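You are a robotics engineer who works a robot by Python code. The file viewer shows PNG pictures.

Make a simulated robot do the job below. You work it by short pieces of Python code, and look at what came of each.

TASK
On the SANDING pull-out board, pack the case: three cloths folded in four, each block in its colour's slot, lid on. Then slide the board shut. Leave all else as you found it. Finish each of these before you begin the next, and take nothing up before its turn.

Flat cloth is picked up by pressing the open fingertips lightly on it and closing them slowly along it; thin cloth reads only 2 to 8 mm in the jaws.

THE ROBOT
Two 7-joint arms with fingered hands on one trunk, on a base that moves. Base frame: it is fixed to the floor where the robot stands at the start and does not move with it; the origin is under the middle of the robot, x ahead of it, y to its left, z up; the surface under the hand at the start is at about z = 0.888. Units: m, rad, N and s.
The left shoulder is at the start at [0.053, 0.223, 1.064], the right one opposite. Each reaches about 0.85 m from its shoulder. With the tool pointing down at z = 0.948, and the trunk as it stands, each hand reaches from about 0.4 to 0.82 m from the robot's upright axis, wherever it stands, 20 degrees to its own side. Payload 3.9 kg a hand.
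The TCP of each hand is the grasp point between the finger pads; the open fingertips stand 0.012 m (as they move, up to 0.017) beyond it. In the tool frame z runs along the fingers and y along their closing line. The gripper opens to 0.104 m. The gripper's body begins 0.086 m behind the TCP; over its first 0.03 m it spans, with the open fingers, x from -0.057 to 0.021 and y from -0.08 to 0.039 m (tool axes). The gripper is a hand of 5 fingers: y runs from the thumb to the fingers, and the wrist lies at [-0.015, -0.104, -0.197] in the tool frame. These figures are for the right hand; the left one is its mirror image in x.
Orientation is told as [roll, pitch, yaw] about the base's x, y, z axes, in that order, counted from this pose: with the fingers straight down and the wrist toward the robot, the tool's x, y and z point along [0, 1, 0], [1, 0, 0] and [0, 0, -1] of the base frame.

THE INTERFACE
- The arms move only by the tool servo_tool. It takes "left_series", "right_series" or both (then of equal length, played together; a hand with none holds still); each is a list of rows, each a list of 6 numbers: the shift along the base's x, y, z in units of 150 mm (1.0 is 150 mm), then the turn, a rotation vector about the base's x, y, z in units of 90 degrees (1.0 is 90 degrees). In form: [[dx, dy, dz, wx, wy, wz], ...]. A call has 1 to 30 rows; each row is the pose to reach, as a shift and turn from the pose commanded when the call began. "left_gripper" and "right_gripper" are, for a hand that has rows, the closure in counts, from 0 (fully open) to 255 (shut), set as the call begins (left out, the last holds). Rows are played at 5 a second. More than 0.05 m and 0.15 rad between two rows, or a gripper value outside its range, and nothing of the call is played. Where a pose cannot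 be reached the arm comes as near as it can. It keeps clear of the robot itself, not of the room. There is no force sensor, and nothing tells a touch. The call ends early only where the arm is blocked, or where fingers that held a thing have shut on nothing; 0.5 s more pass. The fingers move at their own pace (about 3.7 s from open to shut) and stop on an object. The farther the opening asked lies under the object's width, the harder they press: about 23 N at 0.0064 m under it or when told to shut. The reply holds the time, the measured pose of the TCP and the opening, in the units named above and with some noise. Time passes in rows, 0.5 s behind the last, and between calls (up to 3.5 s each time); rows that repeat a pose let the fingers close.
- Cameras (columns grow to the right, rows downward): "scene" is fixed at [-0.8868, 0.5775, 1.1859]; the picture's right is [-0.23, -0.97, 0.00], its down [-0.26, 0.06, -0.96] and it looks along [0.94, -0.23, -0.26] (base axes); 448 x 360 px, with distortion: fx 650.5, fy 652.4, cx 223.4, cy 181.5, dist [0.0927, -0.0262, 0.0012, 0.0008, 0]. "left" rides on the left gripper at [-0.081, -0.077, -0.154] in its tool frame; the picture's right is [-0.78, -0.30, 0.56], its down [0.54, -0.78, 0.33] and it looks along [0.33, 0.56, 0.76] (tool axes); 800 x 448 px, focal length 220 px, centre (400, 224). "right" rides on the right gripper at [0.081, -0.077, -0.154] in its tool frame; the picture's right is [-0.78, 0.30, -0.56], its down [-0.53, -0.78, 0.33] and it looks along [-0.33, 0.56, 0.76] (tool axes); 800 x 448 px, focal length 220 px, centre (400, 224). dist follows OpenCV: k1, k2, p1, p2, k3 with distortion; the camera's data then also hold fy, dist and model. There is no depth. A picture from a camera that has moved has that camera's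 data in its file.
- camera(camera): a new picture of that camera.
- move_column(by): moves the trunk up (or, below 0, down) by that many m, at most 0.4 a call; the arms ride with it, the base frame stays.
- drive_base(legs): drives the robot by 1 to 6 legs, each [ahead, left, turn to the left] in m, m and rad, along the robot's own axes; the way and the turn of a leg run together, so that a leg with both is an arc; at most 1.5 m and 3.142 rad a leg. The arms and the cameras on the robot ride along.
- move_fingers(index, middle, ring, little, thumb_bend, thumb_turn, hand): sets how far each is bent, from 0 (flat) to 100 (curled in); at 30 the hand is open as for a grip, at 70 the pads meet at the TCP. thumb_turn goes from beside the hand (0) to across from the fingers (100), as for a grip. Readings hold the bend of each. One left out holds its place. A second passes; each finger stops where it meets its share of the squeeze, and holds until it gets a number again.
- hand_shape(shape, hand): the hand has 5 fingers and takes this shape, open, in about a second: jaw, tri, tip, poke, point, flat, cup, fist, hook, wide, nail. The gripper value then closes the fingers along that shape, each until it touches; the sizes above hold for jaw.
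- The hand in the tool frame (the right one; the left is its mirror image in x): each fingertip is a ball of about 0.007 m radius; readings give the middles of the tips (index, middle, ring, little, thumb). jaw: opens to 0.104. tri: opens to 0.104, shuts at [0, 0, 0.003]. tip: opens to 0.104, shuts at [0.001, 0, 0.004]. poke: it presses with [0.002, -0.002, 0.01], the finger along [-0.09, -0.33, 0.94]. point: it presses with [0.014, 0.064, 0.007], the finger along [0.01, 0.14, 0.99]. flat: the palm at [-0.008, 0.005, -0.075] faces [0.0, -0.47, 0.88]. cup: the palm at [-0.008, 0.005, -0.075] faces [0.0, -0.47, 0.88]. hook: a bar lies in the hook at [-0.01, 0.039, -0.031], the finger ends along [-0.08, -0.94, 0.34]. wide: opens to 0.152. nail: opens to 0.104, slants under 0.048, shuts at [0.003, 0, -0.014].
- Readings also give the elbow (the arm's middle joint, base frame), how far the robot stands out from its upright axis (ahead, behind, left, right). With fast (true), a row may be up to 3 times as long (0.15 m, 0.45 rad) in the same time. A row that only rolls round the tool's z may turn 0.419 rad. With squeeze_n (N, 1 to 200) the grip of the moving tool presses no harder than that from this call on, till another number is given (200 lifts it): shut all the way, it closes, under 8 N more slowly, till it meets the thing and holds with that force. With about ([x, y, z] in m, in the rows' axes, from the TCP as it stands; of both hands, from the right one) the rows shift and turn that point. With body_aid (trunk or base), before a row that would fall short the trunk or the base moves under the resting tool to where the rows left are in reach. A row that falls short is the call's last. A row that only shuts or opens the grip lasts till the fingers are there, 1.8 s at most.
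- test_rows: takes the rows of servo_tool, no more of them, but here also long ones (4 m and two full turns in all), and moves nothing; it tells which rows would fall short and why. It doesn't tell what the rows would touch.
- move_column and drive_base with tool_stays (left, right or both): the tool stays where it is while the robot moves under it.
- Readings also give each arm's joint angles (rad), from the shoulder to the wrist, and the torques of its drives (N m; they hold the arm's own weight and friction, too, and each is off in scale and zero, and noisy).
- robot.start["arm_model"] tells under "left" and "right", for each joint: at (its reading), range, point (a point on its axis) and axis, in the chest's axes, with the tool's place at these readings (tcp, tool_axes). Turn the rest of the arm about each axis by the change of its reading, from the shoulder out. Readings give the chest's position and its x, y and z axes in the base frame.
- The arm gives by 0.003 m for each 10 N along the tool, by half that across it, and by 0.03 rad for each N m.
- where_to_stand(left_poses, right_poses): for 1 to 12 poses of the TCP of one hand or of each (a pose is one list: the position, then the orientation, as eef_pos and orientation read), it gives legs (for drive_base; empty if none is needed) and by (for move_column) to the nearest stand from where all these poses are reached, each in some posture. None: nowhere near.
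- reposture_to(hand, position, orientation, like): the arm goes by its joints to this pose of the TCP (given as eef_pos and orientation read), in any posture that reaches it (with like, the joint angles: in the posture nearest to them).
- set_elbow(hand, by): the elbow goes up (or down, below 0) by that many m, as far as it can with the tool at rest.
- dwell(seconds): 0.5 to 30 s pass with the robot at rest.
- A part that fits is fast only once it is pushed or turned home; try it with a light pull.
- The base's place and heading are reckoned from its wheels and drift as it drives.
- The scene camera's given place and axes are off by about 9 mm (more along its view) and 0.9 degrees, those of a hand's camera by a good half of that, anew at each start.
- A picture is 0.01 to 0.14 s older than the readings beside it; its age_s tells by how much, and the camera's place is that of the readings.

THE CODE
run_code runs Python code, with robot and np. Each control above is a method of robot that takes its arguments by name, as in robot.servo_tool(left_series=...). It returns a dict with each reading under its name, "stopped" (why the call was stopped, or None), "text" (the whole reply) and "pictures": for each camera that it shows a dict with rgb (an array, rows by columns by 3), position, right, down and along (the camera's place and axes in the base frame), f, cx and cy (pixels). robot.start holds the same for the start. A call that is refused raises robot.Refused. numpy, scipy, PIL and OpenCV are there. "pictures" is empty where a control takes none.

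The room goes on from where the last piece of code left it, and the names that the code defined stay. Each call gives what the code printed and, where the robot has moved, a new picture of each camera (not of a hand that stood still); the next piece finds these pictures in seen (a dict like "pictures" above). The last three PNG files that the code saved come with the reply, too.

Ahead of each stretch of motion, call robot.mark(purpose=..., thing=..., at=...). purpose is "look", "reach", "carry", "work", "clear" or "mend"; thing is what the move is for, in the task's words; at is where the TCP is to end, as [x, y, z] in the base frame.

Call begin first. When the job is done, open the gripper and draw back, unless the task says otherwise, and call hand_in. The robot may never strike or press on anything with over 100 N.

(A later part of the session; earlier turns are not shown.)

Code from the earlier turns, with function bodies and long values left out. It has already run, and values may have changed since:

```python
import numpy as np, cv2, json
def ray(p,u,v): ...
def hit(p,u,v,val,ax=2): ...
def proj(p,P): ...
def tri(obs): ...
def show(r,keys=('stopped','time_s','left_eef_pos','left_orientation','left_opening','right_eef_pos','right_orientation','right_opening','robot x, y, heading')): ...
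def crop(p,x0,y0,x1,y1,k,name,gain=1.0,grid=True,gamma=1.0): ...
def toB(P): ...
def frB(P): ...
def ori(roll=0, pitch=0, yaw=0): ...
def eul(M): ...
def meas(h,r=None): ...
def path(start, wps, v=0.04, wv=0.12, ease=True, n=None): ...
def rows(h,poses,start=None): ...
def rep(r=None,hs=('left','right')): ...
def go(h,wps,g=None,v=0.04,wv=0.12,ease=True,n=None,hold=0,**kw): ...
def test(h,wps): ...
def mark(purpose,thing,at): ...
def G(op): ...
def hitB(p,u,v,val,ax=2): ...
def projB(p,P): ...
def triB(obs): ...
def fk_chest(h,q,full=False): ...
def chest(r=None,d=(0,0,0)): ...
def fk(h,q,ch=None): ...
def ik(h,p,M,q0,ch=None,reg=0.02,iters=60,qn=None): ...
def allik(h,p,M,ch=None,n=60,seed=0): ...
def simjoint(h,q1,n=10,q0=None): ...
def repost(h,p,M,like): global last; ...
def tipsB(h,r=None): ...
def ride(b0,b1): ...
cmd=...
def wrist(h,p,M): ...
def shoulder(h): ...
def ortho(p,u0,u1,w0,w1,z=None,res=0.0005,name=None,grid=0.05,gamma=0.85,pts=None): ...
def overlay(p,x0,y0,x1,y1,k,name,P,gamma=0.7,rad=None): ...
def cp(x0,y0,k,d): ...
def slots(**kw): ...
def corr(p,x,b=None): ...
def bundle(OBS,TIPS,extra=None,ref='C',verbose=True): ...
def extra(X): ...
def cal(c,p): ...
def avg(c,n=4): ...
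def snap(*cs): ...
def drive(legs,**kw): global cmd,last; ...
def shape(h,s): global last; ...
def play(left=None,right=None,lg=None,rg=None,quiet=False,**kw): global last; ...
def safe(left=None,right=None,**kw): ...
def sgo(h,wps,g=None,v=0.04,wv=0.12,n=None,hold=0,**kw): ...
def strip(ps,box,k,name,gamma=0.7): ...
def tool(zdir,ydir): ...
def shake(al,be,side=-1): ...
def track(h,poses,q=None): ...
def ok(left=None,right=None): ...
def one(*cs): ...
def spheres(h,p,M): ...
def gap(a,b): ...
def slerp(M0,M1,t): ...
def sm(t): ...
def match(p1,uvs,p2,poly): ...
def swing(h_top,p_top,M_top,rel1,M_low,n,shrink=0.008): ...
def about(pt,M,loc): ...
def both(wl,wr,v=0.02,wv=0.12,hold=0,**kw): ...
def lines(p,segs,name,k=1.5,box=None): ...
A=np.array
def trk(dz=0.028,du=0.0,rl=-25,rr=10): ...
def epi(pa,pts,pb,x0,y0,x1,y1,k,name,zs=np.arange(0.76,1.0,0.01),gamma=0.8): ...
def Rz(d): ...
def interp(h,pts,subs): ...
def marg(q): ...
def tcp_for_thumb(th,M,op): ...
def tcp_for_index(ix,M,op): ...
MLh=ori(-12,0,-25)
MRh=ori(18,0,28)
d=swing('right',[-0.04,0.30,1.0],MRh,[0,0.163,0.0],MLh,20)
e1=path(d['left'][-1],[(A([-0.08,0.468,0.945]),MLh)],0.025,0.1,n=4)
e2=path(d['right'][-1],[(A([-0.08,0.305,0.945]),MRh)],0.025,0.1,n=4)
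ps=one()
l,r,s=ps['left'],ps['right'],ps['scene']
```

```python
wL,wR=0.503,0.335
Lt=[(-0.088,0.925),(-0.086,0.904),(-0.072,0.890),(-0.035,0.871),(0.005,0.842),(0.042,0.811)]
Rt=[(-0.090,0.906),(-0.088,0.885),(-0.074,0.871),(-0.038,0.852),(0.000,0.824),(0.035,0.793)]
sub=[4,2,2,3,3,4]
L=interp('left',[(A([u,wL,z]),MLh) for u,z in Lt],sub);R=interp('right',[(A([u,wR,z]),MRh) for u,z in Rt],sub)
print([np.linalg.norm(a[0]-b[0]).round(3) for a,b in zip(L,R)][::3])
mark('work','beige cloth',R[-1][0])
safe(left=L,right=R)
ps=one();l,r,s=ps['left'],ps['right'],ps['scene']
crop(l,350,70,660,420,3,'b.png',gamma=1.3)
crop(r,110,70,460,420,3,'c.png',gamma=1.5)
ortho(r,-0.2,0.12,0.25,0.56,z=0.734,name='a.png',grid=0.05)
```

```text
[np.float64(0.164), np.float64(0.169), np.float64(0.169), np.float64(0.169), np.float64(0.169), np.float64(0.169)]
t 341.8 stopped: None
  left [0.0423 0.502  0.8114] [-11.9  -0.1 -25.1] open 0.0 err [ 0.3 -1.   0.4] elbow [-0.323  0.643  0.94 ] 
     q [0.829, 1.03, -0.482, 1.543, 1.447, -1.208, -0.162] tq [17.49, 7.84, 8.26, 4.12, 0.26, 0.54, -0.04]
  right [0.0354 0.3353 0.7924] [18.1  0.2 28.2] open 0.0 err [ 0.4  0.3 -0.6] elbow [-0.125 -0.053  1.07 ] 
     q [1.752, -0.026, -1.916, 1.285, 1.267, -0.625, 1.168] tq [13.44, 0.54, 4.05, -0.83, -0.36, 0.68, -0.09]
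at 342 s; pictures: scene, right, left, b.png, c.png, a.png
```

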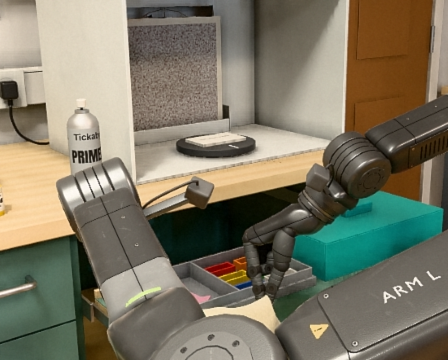

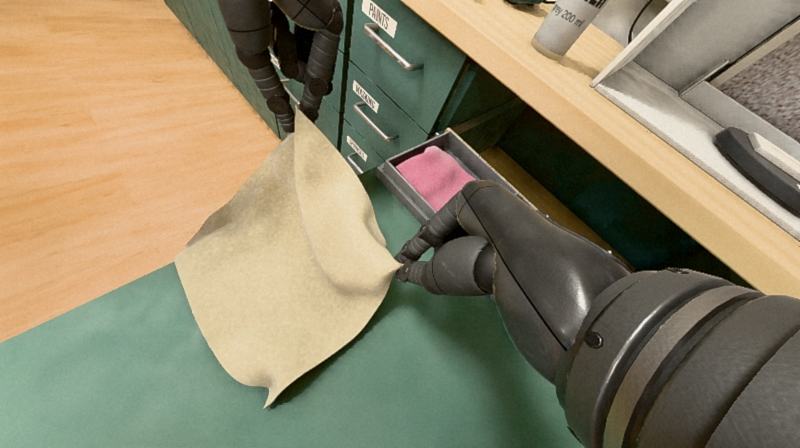

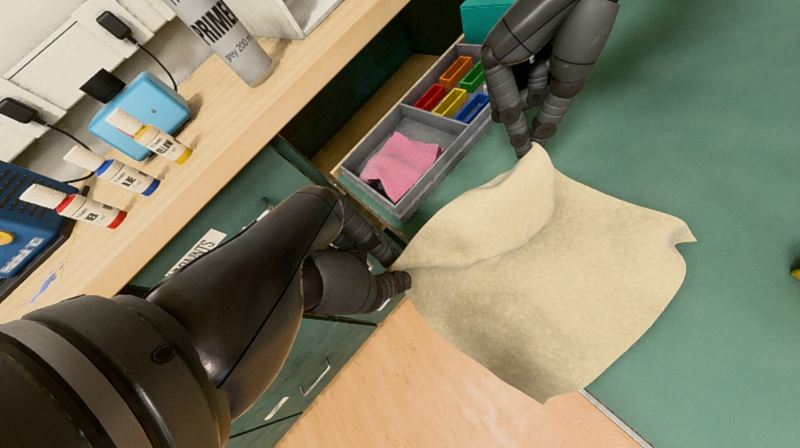

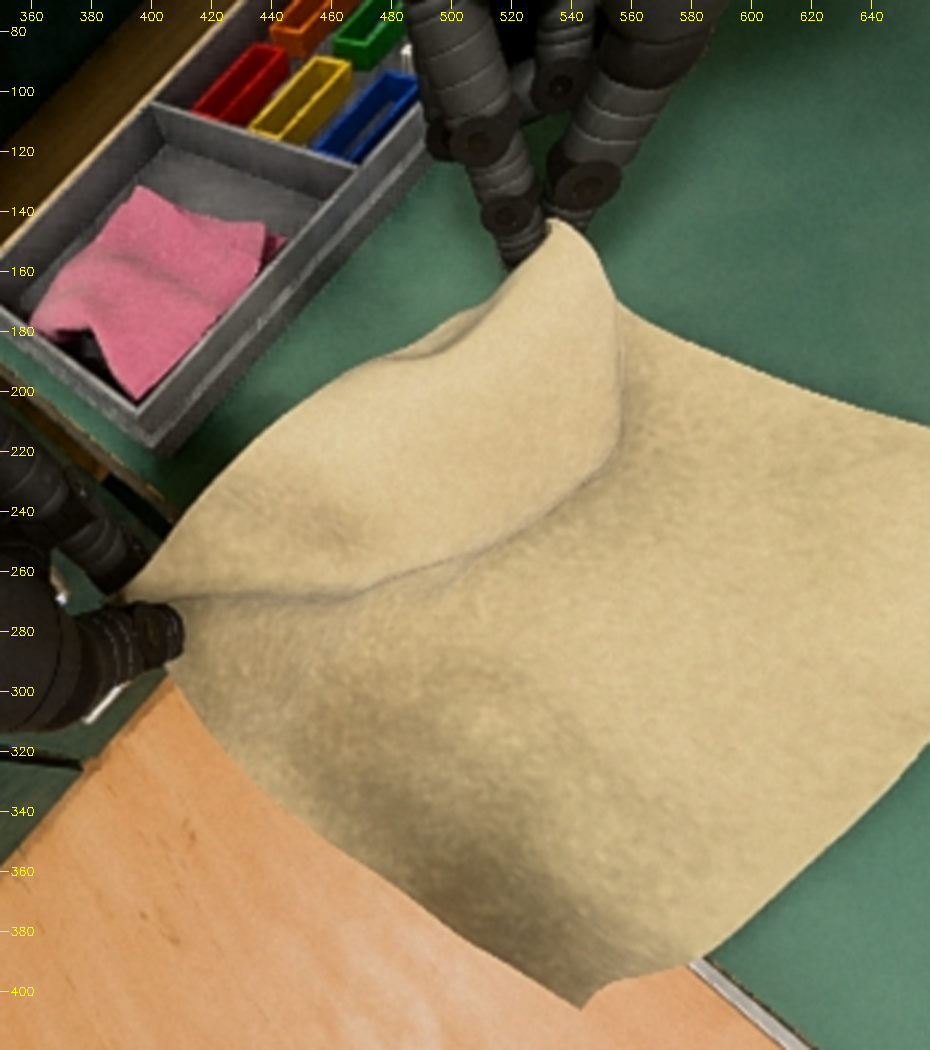

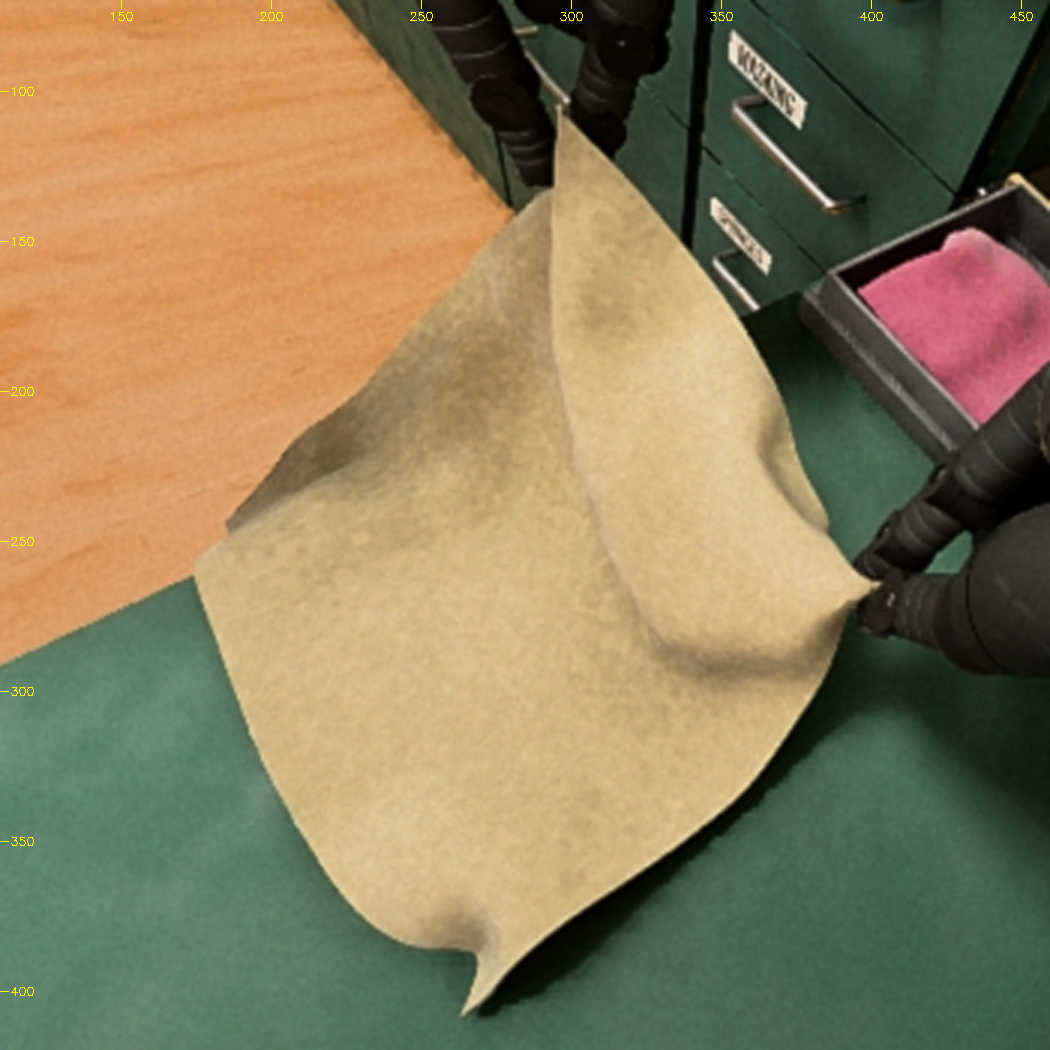

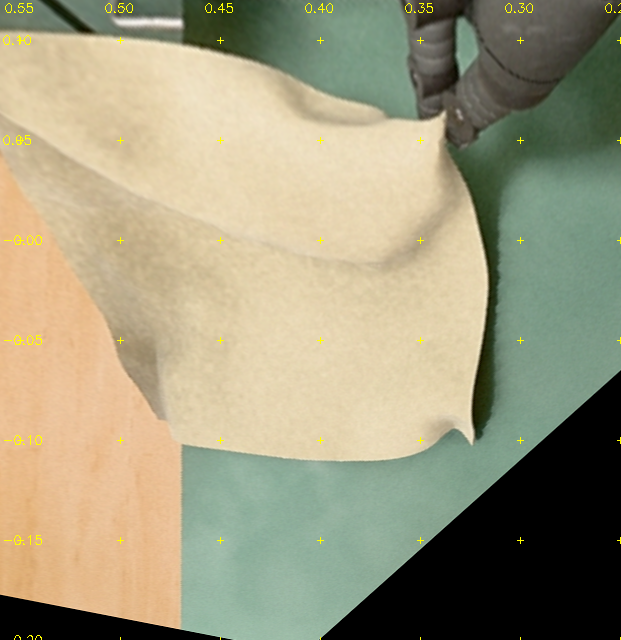

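```python
Lt=[(0.025,0.502,0.809,-6),(-0.015,0.501,0.798,-16),(-0.055,0.500,0.776,-25),(-0.088,0.499,0.750,-30)]
Rt=[(0.022,0.333,0.792,-5),(-0.005,0.331,0.784,-12),(-0.04,0.330,0.769,-18),(-0.072,0.329,0.753,-22)]
sub=[2,3,3,3]
L=interp('left',[(A([u,w,z]),ori(-12,p,-25)) for u,w,z,p in Lt],sub);R=interp('right',[(A([u,w,z]),ori(12,p,28)) for u,w,z,p in Rt],sub)
print([np.linalg.norm(a[0]-b[0]).round(3) for a,b in zip(L,R)])
mark('work','beige cloth',R[-1][0])
safe(left=L,right=R)
ps=one();l,r,s=ps['left'],ps['right'],ps['scene']
crop(l,330,100,620,360,4,'b.png',gamma=1.3)
crop(r,230,90,490,330,4,'c.png',gamma=1.4)
ortho(r,-0.16,0.08,0.25,0.56,z=0.738,name='a.png',grid=0.05)
```

```text
[np.float64(0.169), np.float64(0.17), np.float64(0.17), np.float64(0.17), np.float64(0.171), np.float64(0.171), np.float64(0.171), np.float64(0.171), np.float64(0.171), np.float64(0.171), np.float64(0.171)]
t 345.0 stopped: None
  left [-0.0882  0.4981  0.7499] [-11.8 -29.9 -25. ] open 0.0 err [-0.2 -0.9 -0.1] elbow [-0.535  0.633  0.892] 
     q [-0.412, 0.918, 0.368, 1.934, 1.913, -0.613, -0.88] tq [5.26, 8.63, 7.26, 5.17, 0.5, 0.37, 0.04]
  right [-0.0721  0.3293  0.7524] [ 11.9 -22.1  28.1] open 0.0 err [-0.1  0.3 -0.6] elbow [-0.133 -0.081  0.989] 
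     q [1.506, 0.059, -1.948, 1.829, 0.113, -1.079, 1.888] tq [11.15, -0.56, 4.1, 1.9, -0.91, -0.11, -0.22]
at 345 s; pictures: scene, right, left, b.png, c.png, a.png
```

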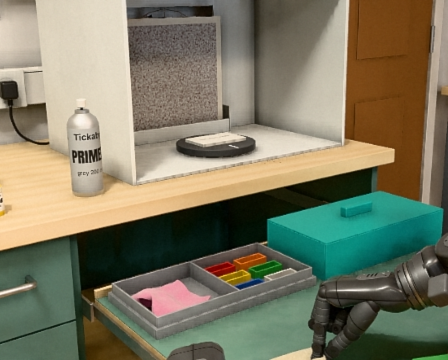

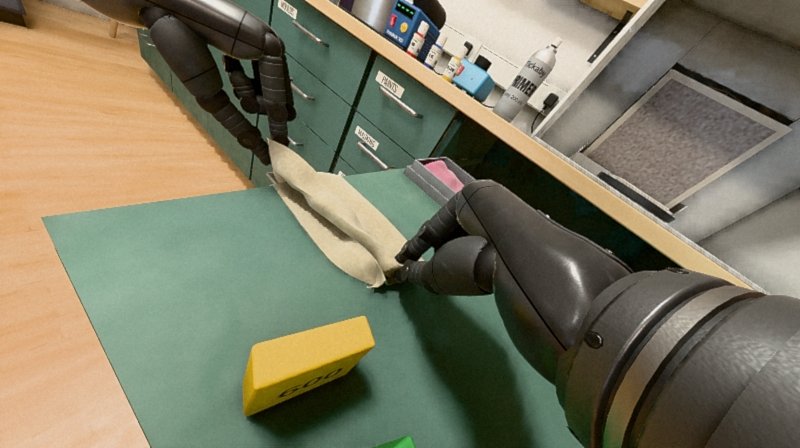

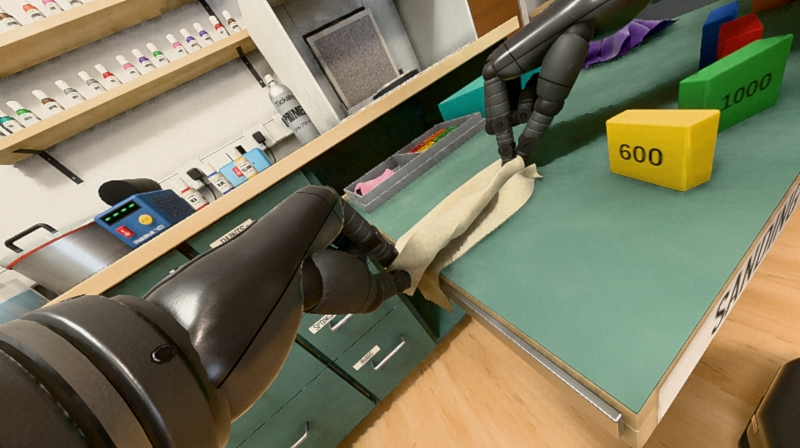

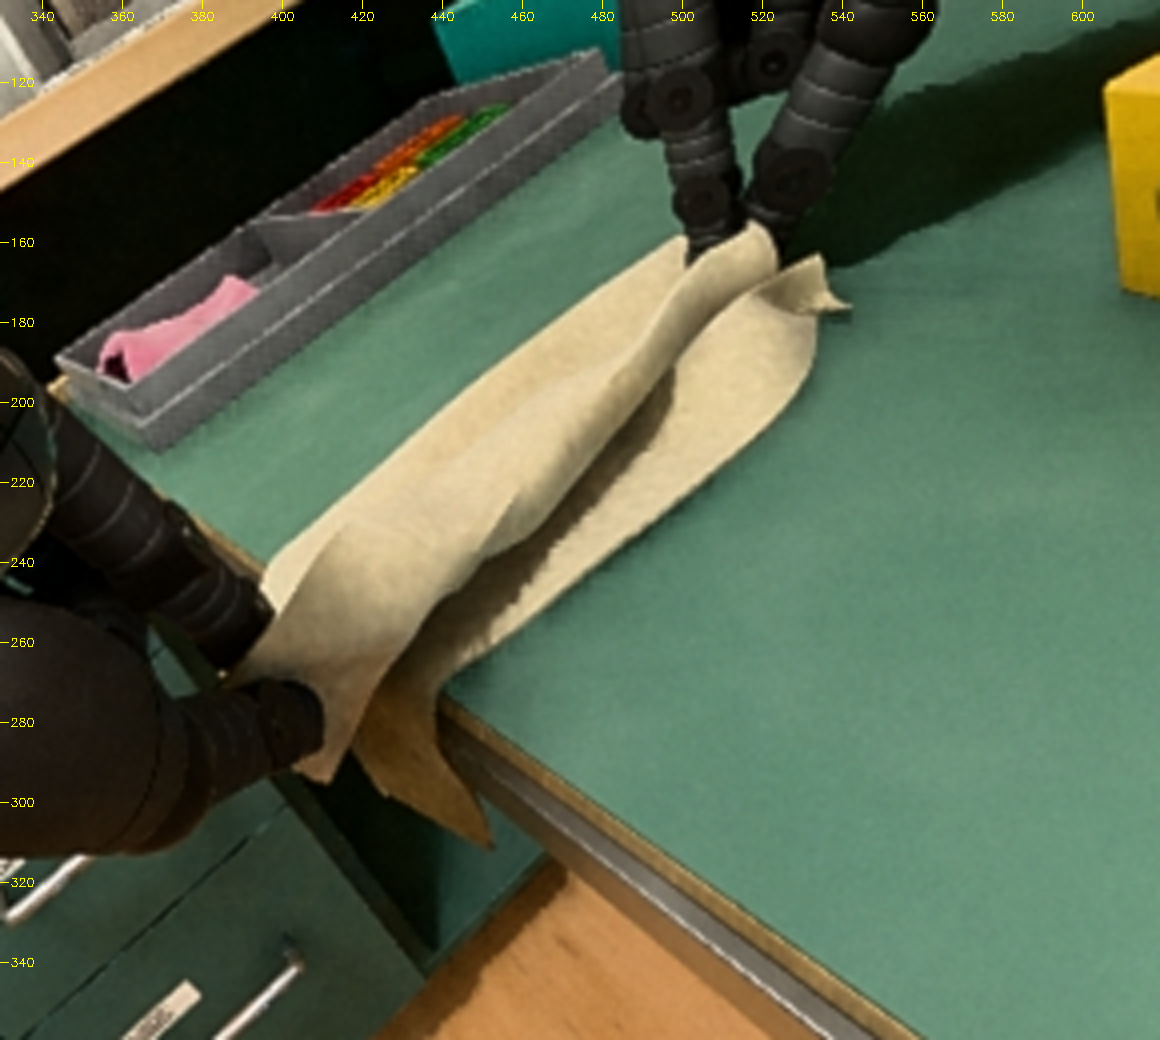

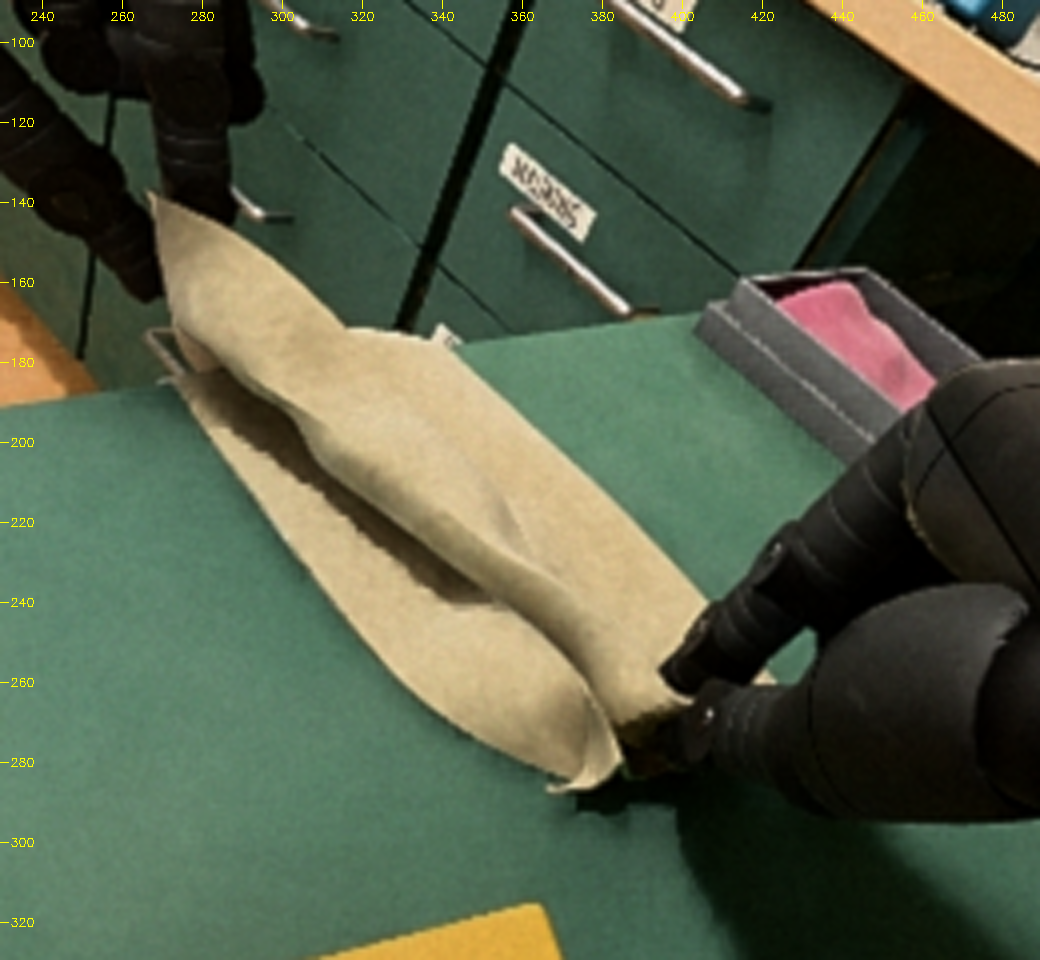

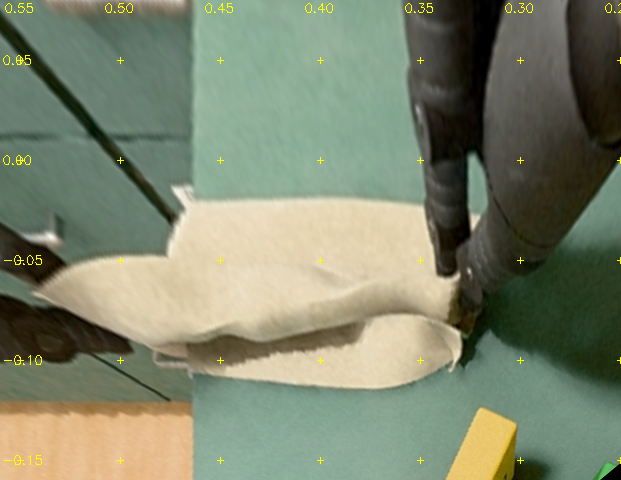

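```python
mark('clear','beige cloth',[-0.07,0.2,0.85])
pR,MR=cmd['right']
R=[(pR+A([0.003,0,-0.001]),MR)]+[(pR+A([0.004,0,-0.002]),MR)]*3
R+=path(R[-1],[(pR+A([-0.014,0.004,0.003]),MR),(pR+A([-0.034,0.004,0.022]),MR),(A([-0.10,0.29,0.82]),ori(12,-14,26))],0.012,0.12)
safe(right=R,rg=G(0.018))
ps=snap('left','right');l,r=ps['left'],ps['right']
crop(l,370,130,590,330,5,'b.png',gamma=1.3)
crop(r,230,130,450,330,5,'c.png',gamma=1.4)
ortho(r,-0.16,0.08,0.25,0.56,z=0.738,name='a.png',grid=0.05)
```

```text
t 348.4 stopped: None
  right [-0.0997  0.2898  0.82  ] [ 12.1 -13.9  26. ] open 0.0197 err [ 0.3 -0.2  0. ] elbow [-0.126 -0.112  1.044] 
     q [1.669, 0.155, -1.82, 2.056, 0.466, -1.194, 1.801] tq [10.81, -0.48, 4.54, 1.7, -1.06, -0.1, -0.14]
at 348 s; pictures: scene, right, b.png, c.png, a.png
```

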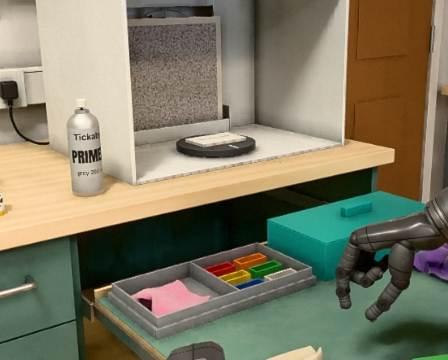

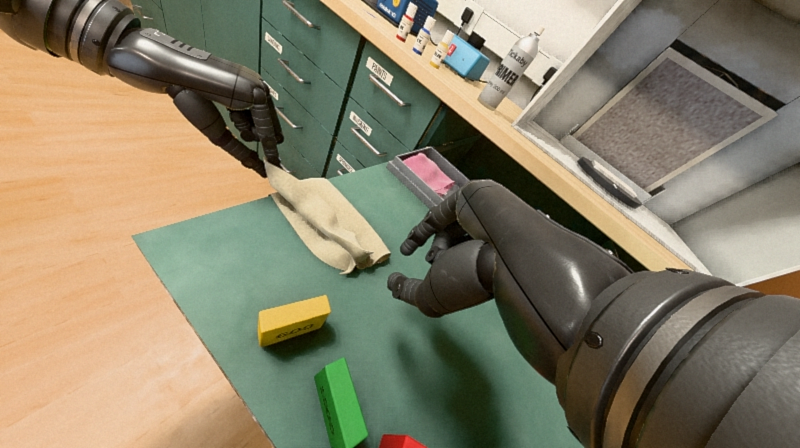

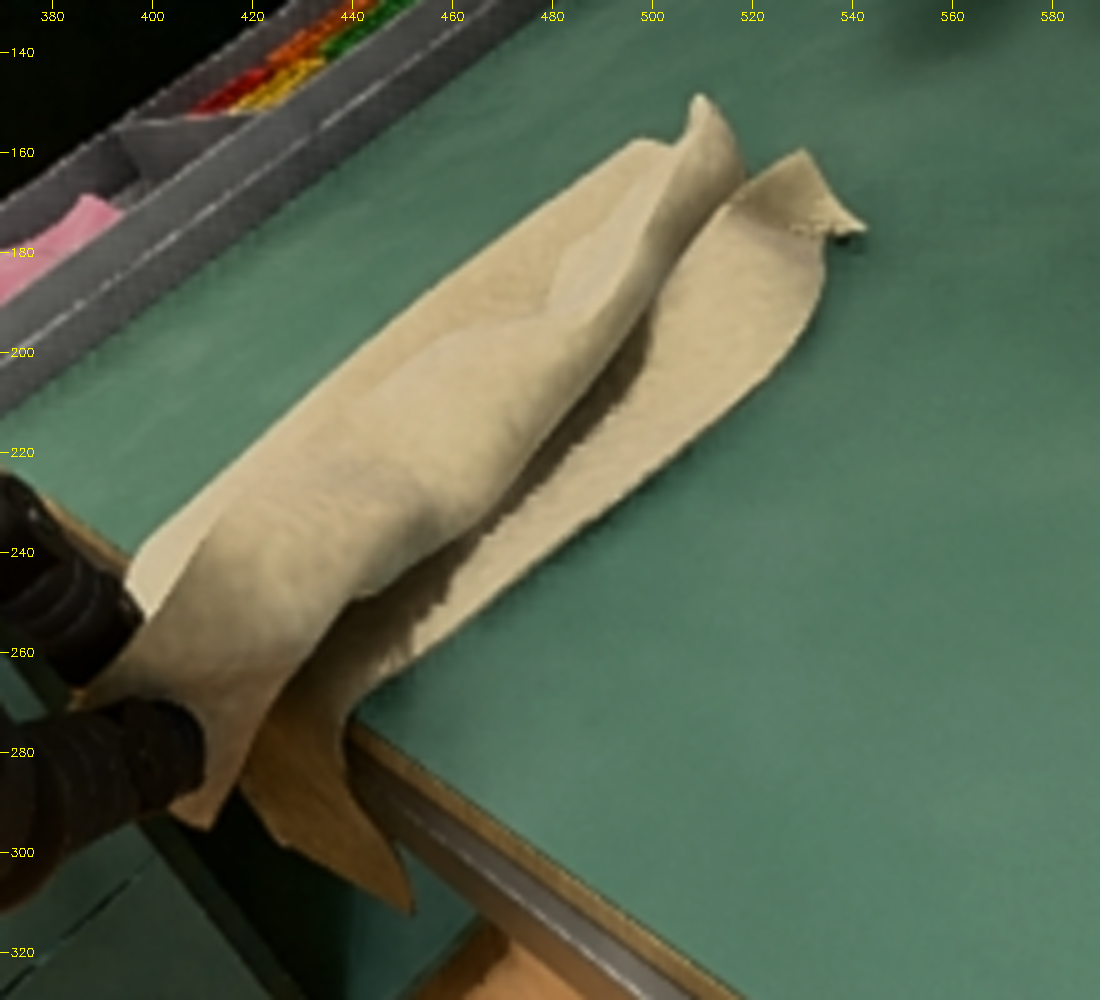

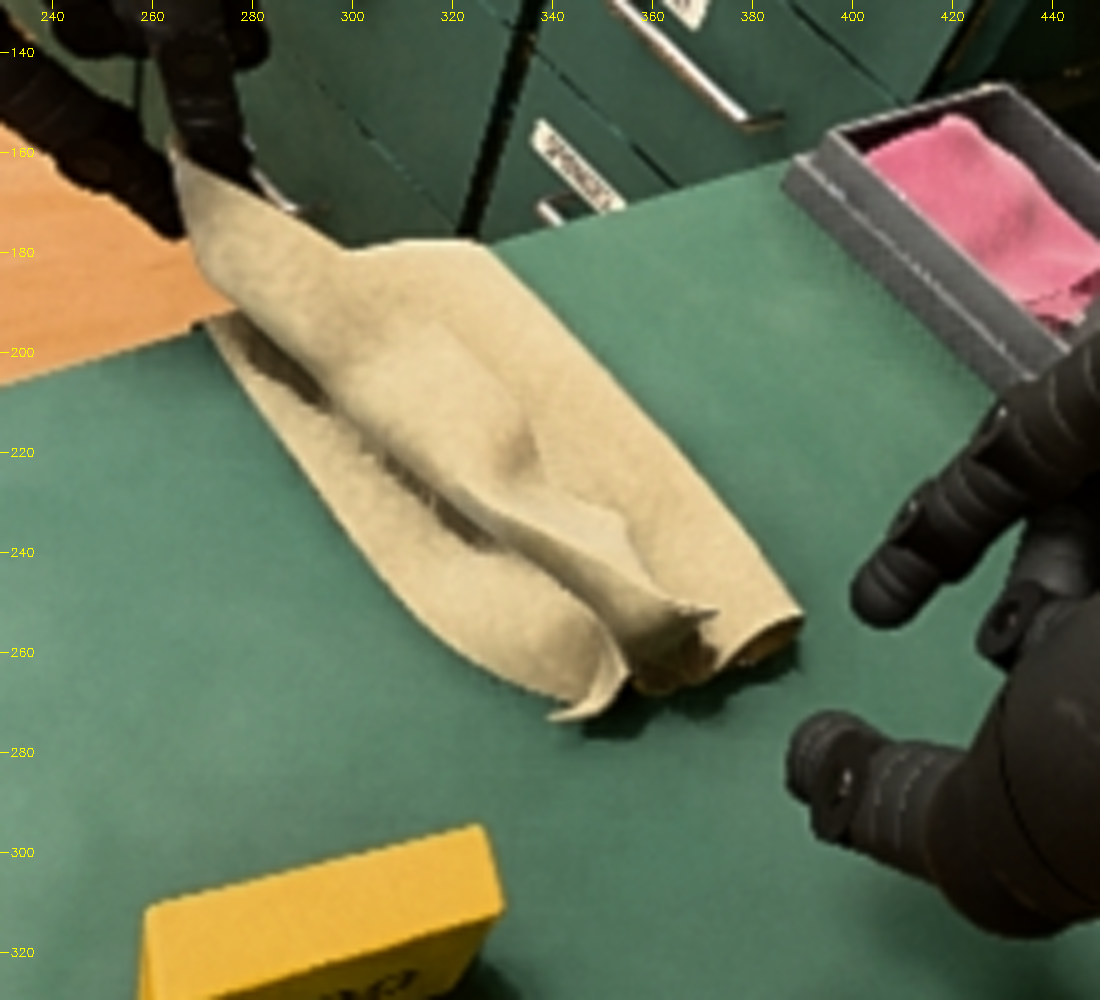

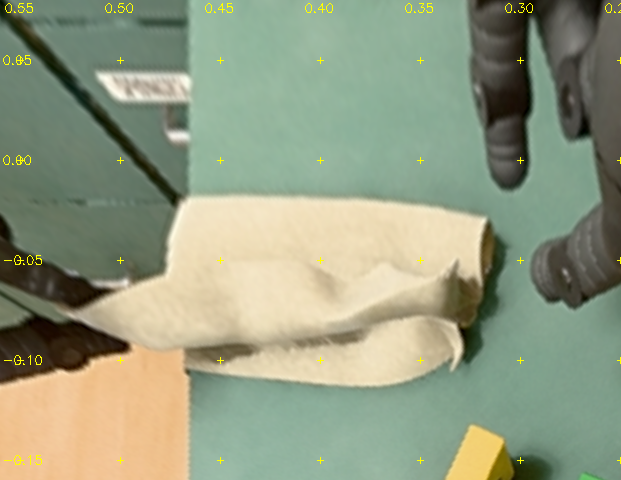

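```python
crop(l,470,135,550,205,13,'b.png',gamma=1.5)
crop(r,320,220,400,285,13,'c.png',gamma=1.6)
for k,ob in {'nub':[(l,509,149),(r,372.5,252)],'nub2':[(l,509,149),(r,366,251)],'e':[(l,483,178),(r,354,234)],'e2':[(l,462,196),(r,331,206)],'BR':[(l,542,175),(r,339.5,273)],'BRtop':[(l,530,160),(r,355,263)],'crease':[(l,497,158),(r,389.5,253)]}.items():
    X,e=triB(ob);print(k,X.round(4),e)
```

```text
nub [-0.0694  0.3266  0.7633] [0.8 0.7]
nub2 [-0.0756  0.3321  0.7656] [2.  1.7]
e [-0.0606  0.3624  0.7505] [1.1 0.9]
e2 [-0.069   0.4036  0.7596] [3.5 2.7]
BR [-0.1042  0.3348  0.7382] [0.8 0.6]
BRtop [-0.091   0.3301  0.7522] [0.6 0.5]
crease [-0.0383  0.3153  0.7473] [0.3 0.3]
at 348 s; pictures: b.png, c.png
```

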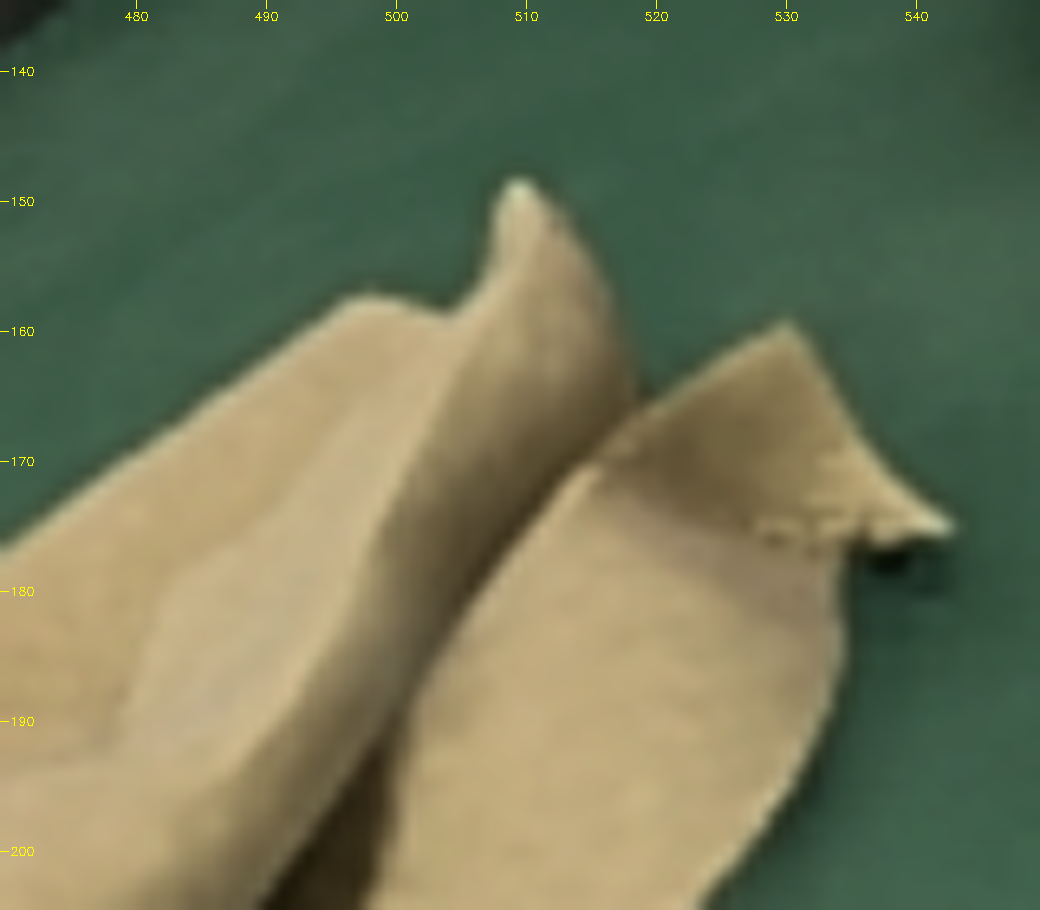

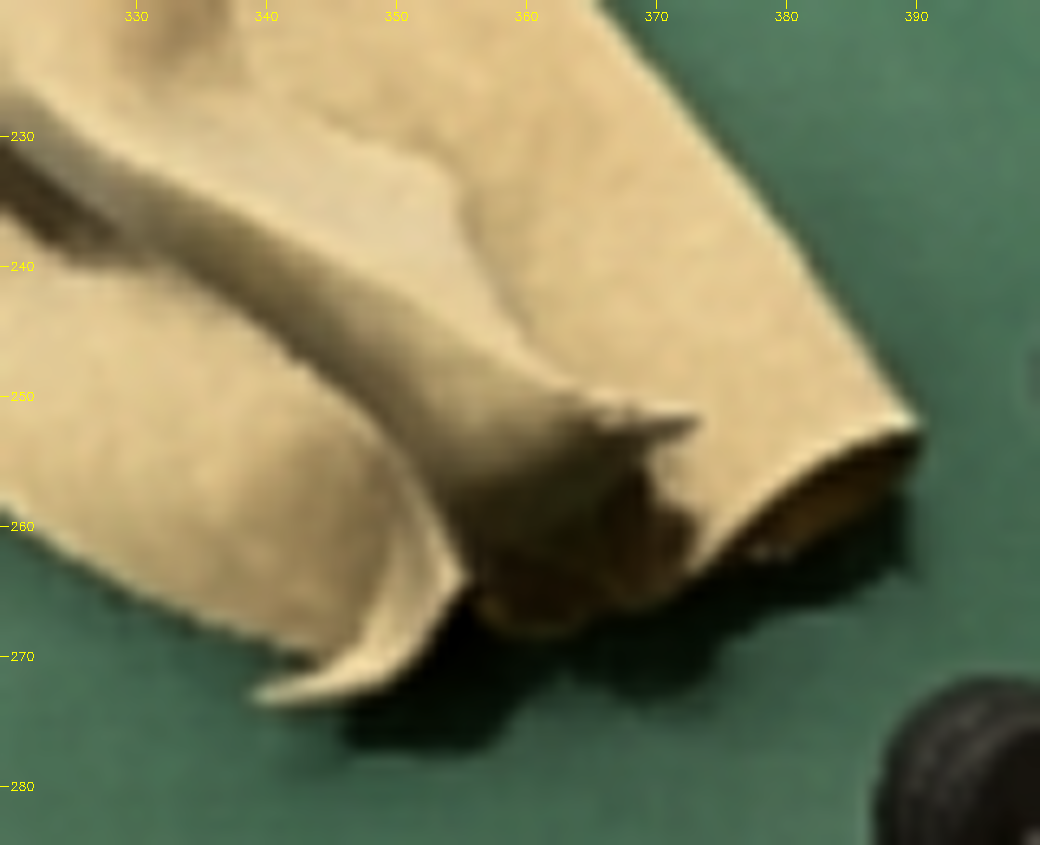

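```python
Mb=ori(18,14,8);op=0.075
w_=0.383
wp=[(tcp_for_index([-0.033,w_-0.01,0.785],Mb,op),Mb),(tcp_for_index([-0.036,w_,0.750],Mb,op),Mb)]
a=path(cmd['right'],wp,0.016,0.1)
b=path(a[-1],[(tcp_for_index([-0.075,w_,0.750],Mb,op),Mb),(tcp_for_index([-0.10,w_,0.752],Mb,op),Mb),(tcp_for_index([-0.128,w_,0.751],Mb,op),Mb),(tcp_for_index([-0.135,w_-0.01,0.785],Mb,op),Mb)],0.012,0.1)
print(min(gap(cmd['left'],x) for x in a+b),ok(right=a+b))
for X in (a[3],a[-1],b[-4],b[-1]): print((X[0]-0.045*X[1][:,1]).round(3))
```

```text
0.09913501275450118 OK
[-0.13   0.319  0.809]
[-0.122  0.37   0.775]
[-0.215  0.368  0.783]
[-0.221  0.36   0.81 ]
at 348 s; pictures: scene
```

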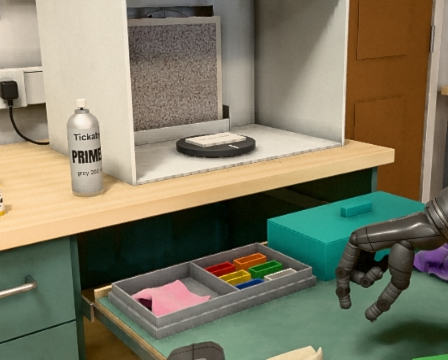

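```python
mark('mend','beige cloth',b[-1][0])
safe(right=a+b,rg=G(op))
ps=snap('left','right');l,r=ps['left'],ps['right']
crop(l,370,130,590,330,5,'b.png',gamma=1.3)
crop(r,300,100,520,300,5,'c.png',gamma=1.2)
ortho(l,-0.16,0.08,0.25,0.56,z=0.738,name='a.png',grid=0.05)
```

```text
t 353.6 stopped: None
  right [-0.1774  0.3664  0.7987] [17.9 14.2  7.8] open 0.0748 err [0.  0.3 0. ] elbow [-0.143 -0.01   0.978] 
     q [1.438, -0.155, -1.566, 1.765, 0.853, -1.494, 1.899] tq [9.87, -2.27, 4.2, 2.38, -0.54, 0.16, -0.15]
at 354 s; pictures: scene, right, b.png, c.png, a.png
```

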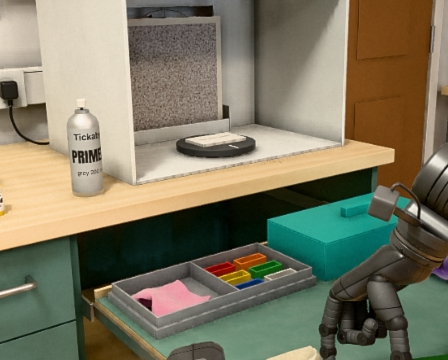

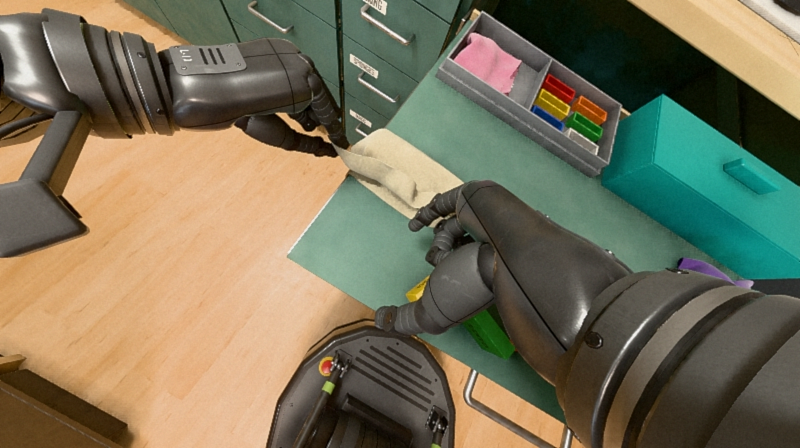

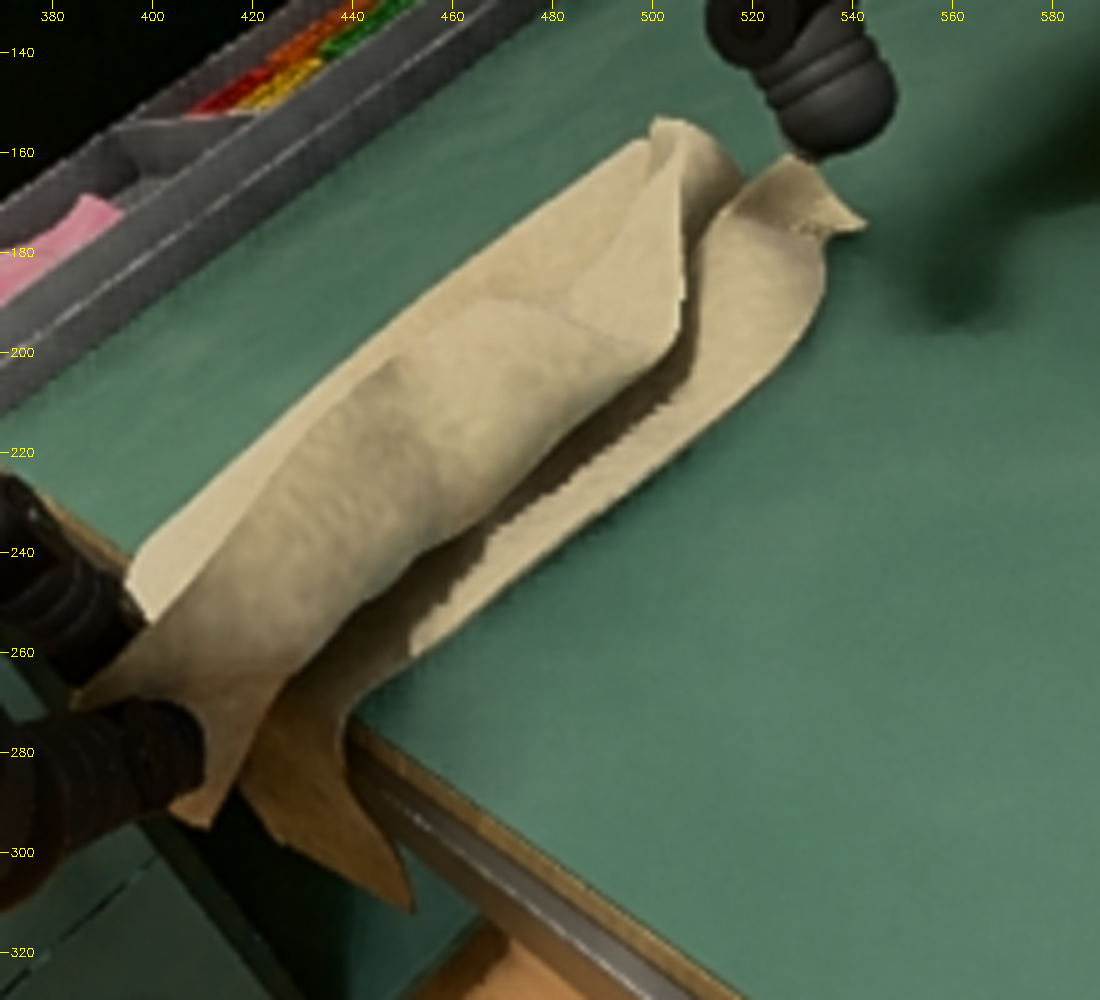

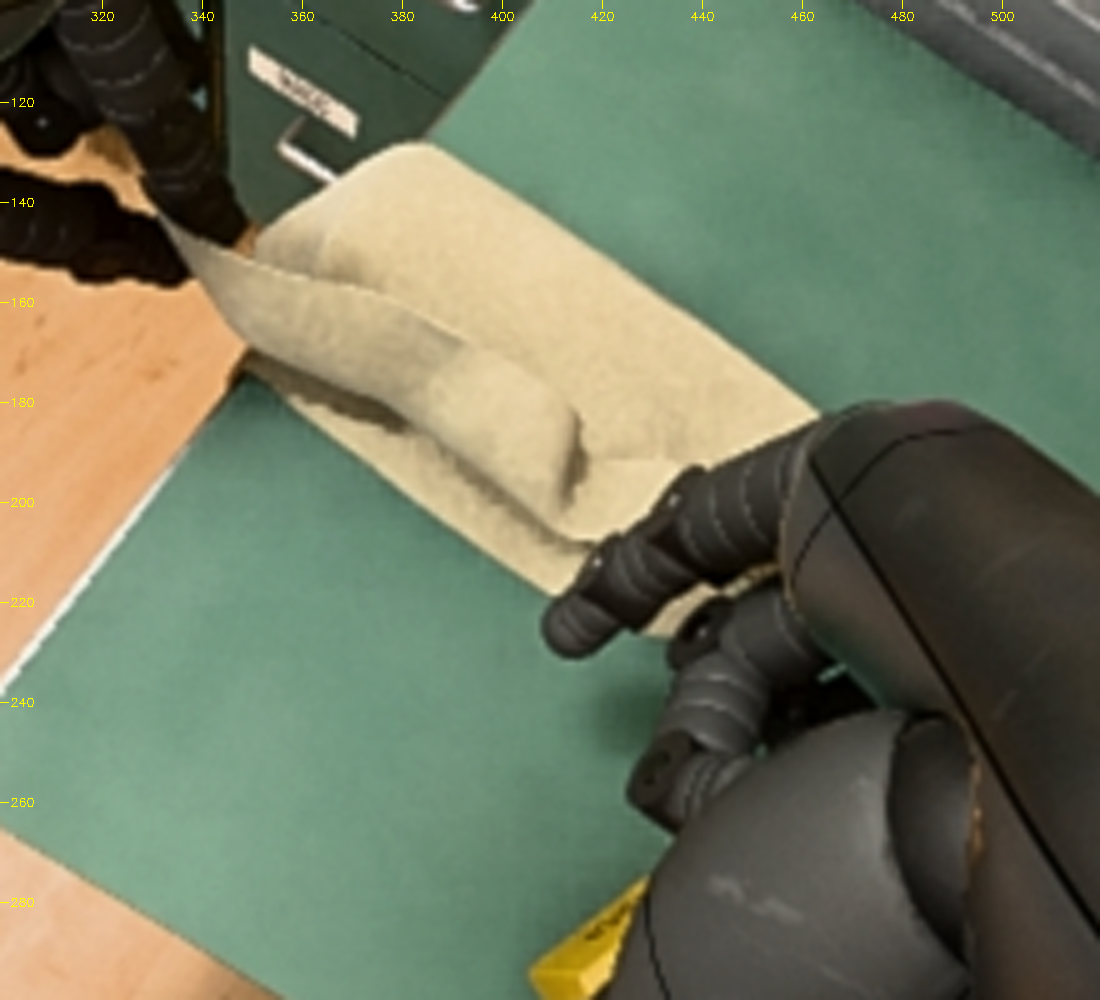

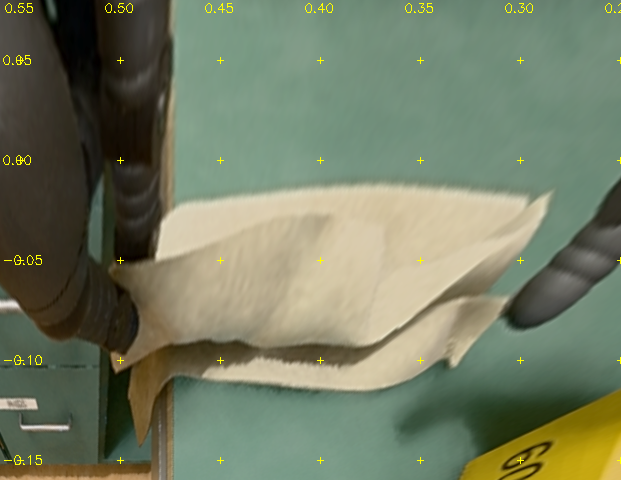

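```python
P=one('scene','left','right')
rep()
for k in P: 
    from PIL import Image
    Image.fromarray(P[k]['rgb']).save(f'/tmp/now_{k}.png')
print(cmd)
```

```text
t 353.6 stopped: None
  left [-0.0886  0.4981  0.7502] [-11.8 -29.9 -25. ] open 0.0 err [-0.6 -0.9  0.2] elbow [-0.535  0.632  0.893] 
     q [-0.41, 0.918, 0.365, 1.932, 1.911, -0.613, -0.881] tq [4.49, 8.2, 7.61, 5.49, 0.55, 0.38, -0.01]
  right [-0.1774  0.3664  0.7987] [17.9 14.2  7.8] open 0.0748 err [0.  0.3 0. ] elbow [-0.143 -0.01   0.978] 
     q [1.438, -0.155, -1.566, 1.765, 0.853, -1.494, 1.899] tq [9.87, -2.27, 4.2, 2.38, -0.54, 0.16, -0.15]
{'left': (array([-0.088,  0.499,  0.75 ]), array([[ 0.5076,  0.7849,  0.3554],
       [ 0.8426, -0.366 , -0.3951],
       [-0.1801,  0.5   , -0.8471]])), 'right': (array([-0.1774,  0.3661,  0.7987]), array([[-0.0583,  0.9609, -0.2708],
       [ 0.9522,  0.135 ,  0.274 ],
       [ 0.2998, -0.2419, -0.9228]]))}
at 354 s; pictures: now_scene.png, now_left.png, now_right.png
```

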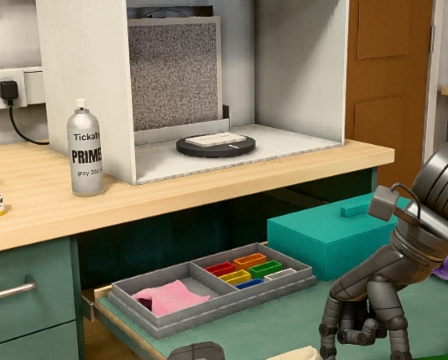

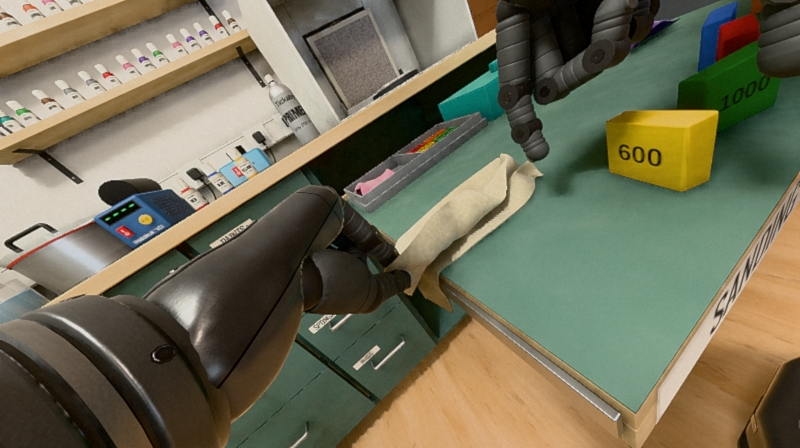

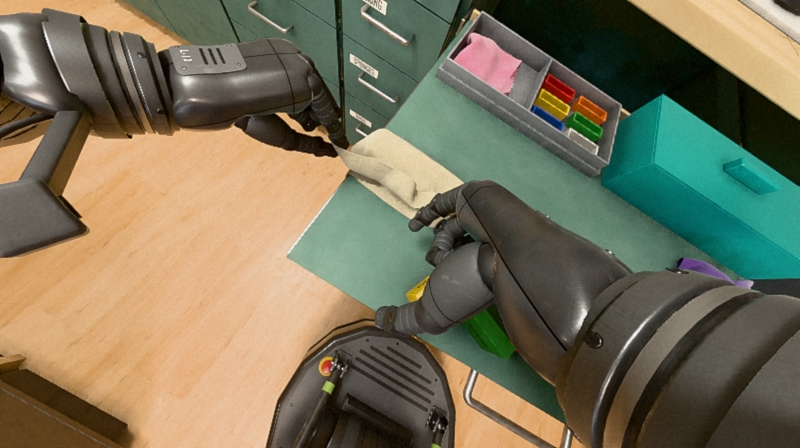

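```python
import inspect
crop(P['left'],360,130,580,330,5,'/tmp/a.png')
crop(P['right'],310,110,490,250,6,'/tmp/b.png')
```

```text
at 354 s; pictures: a.png, b.png
```

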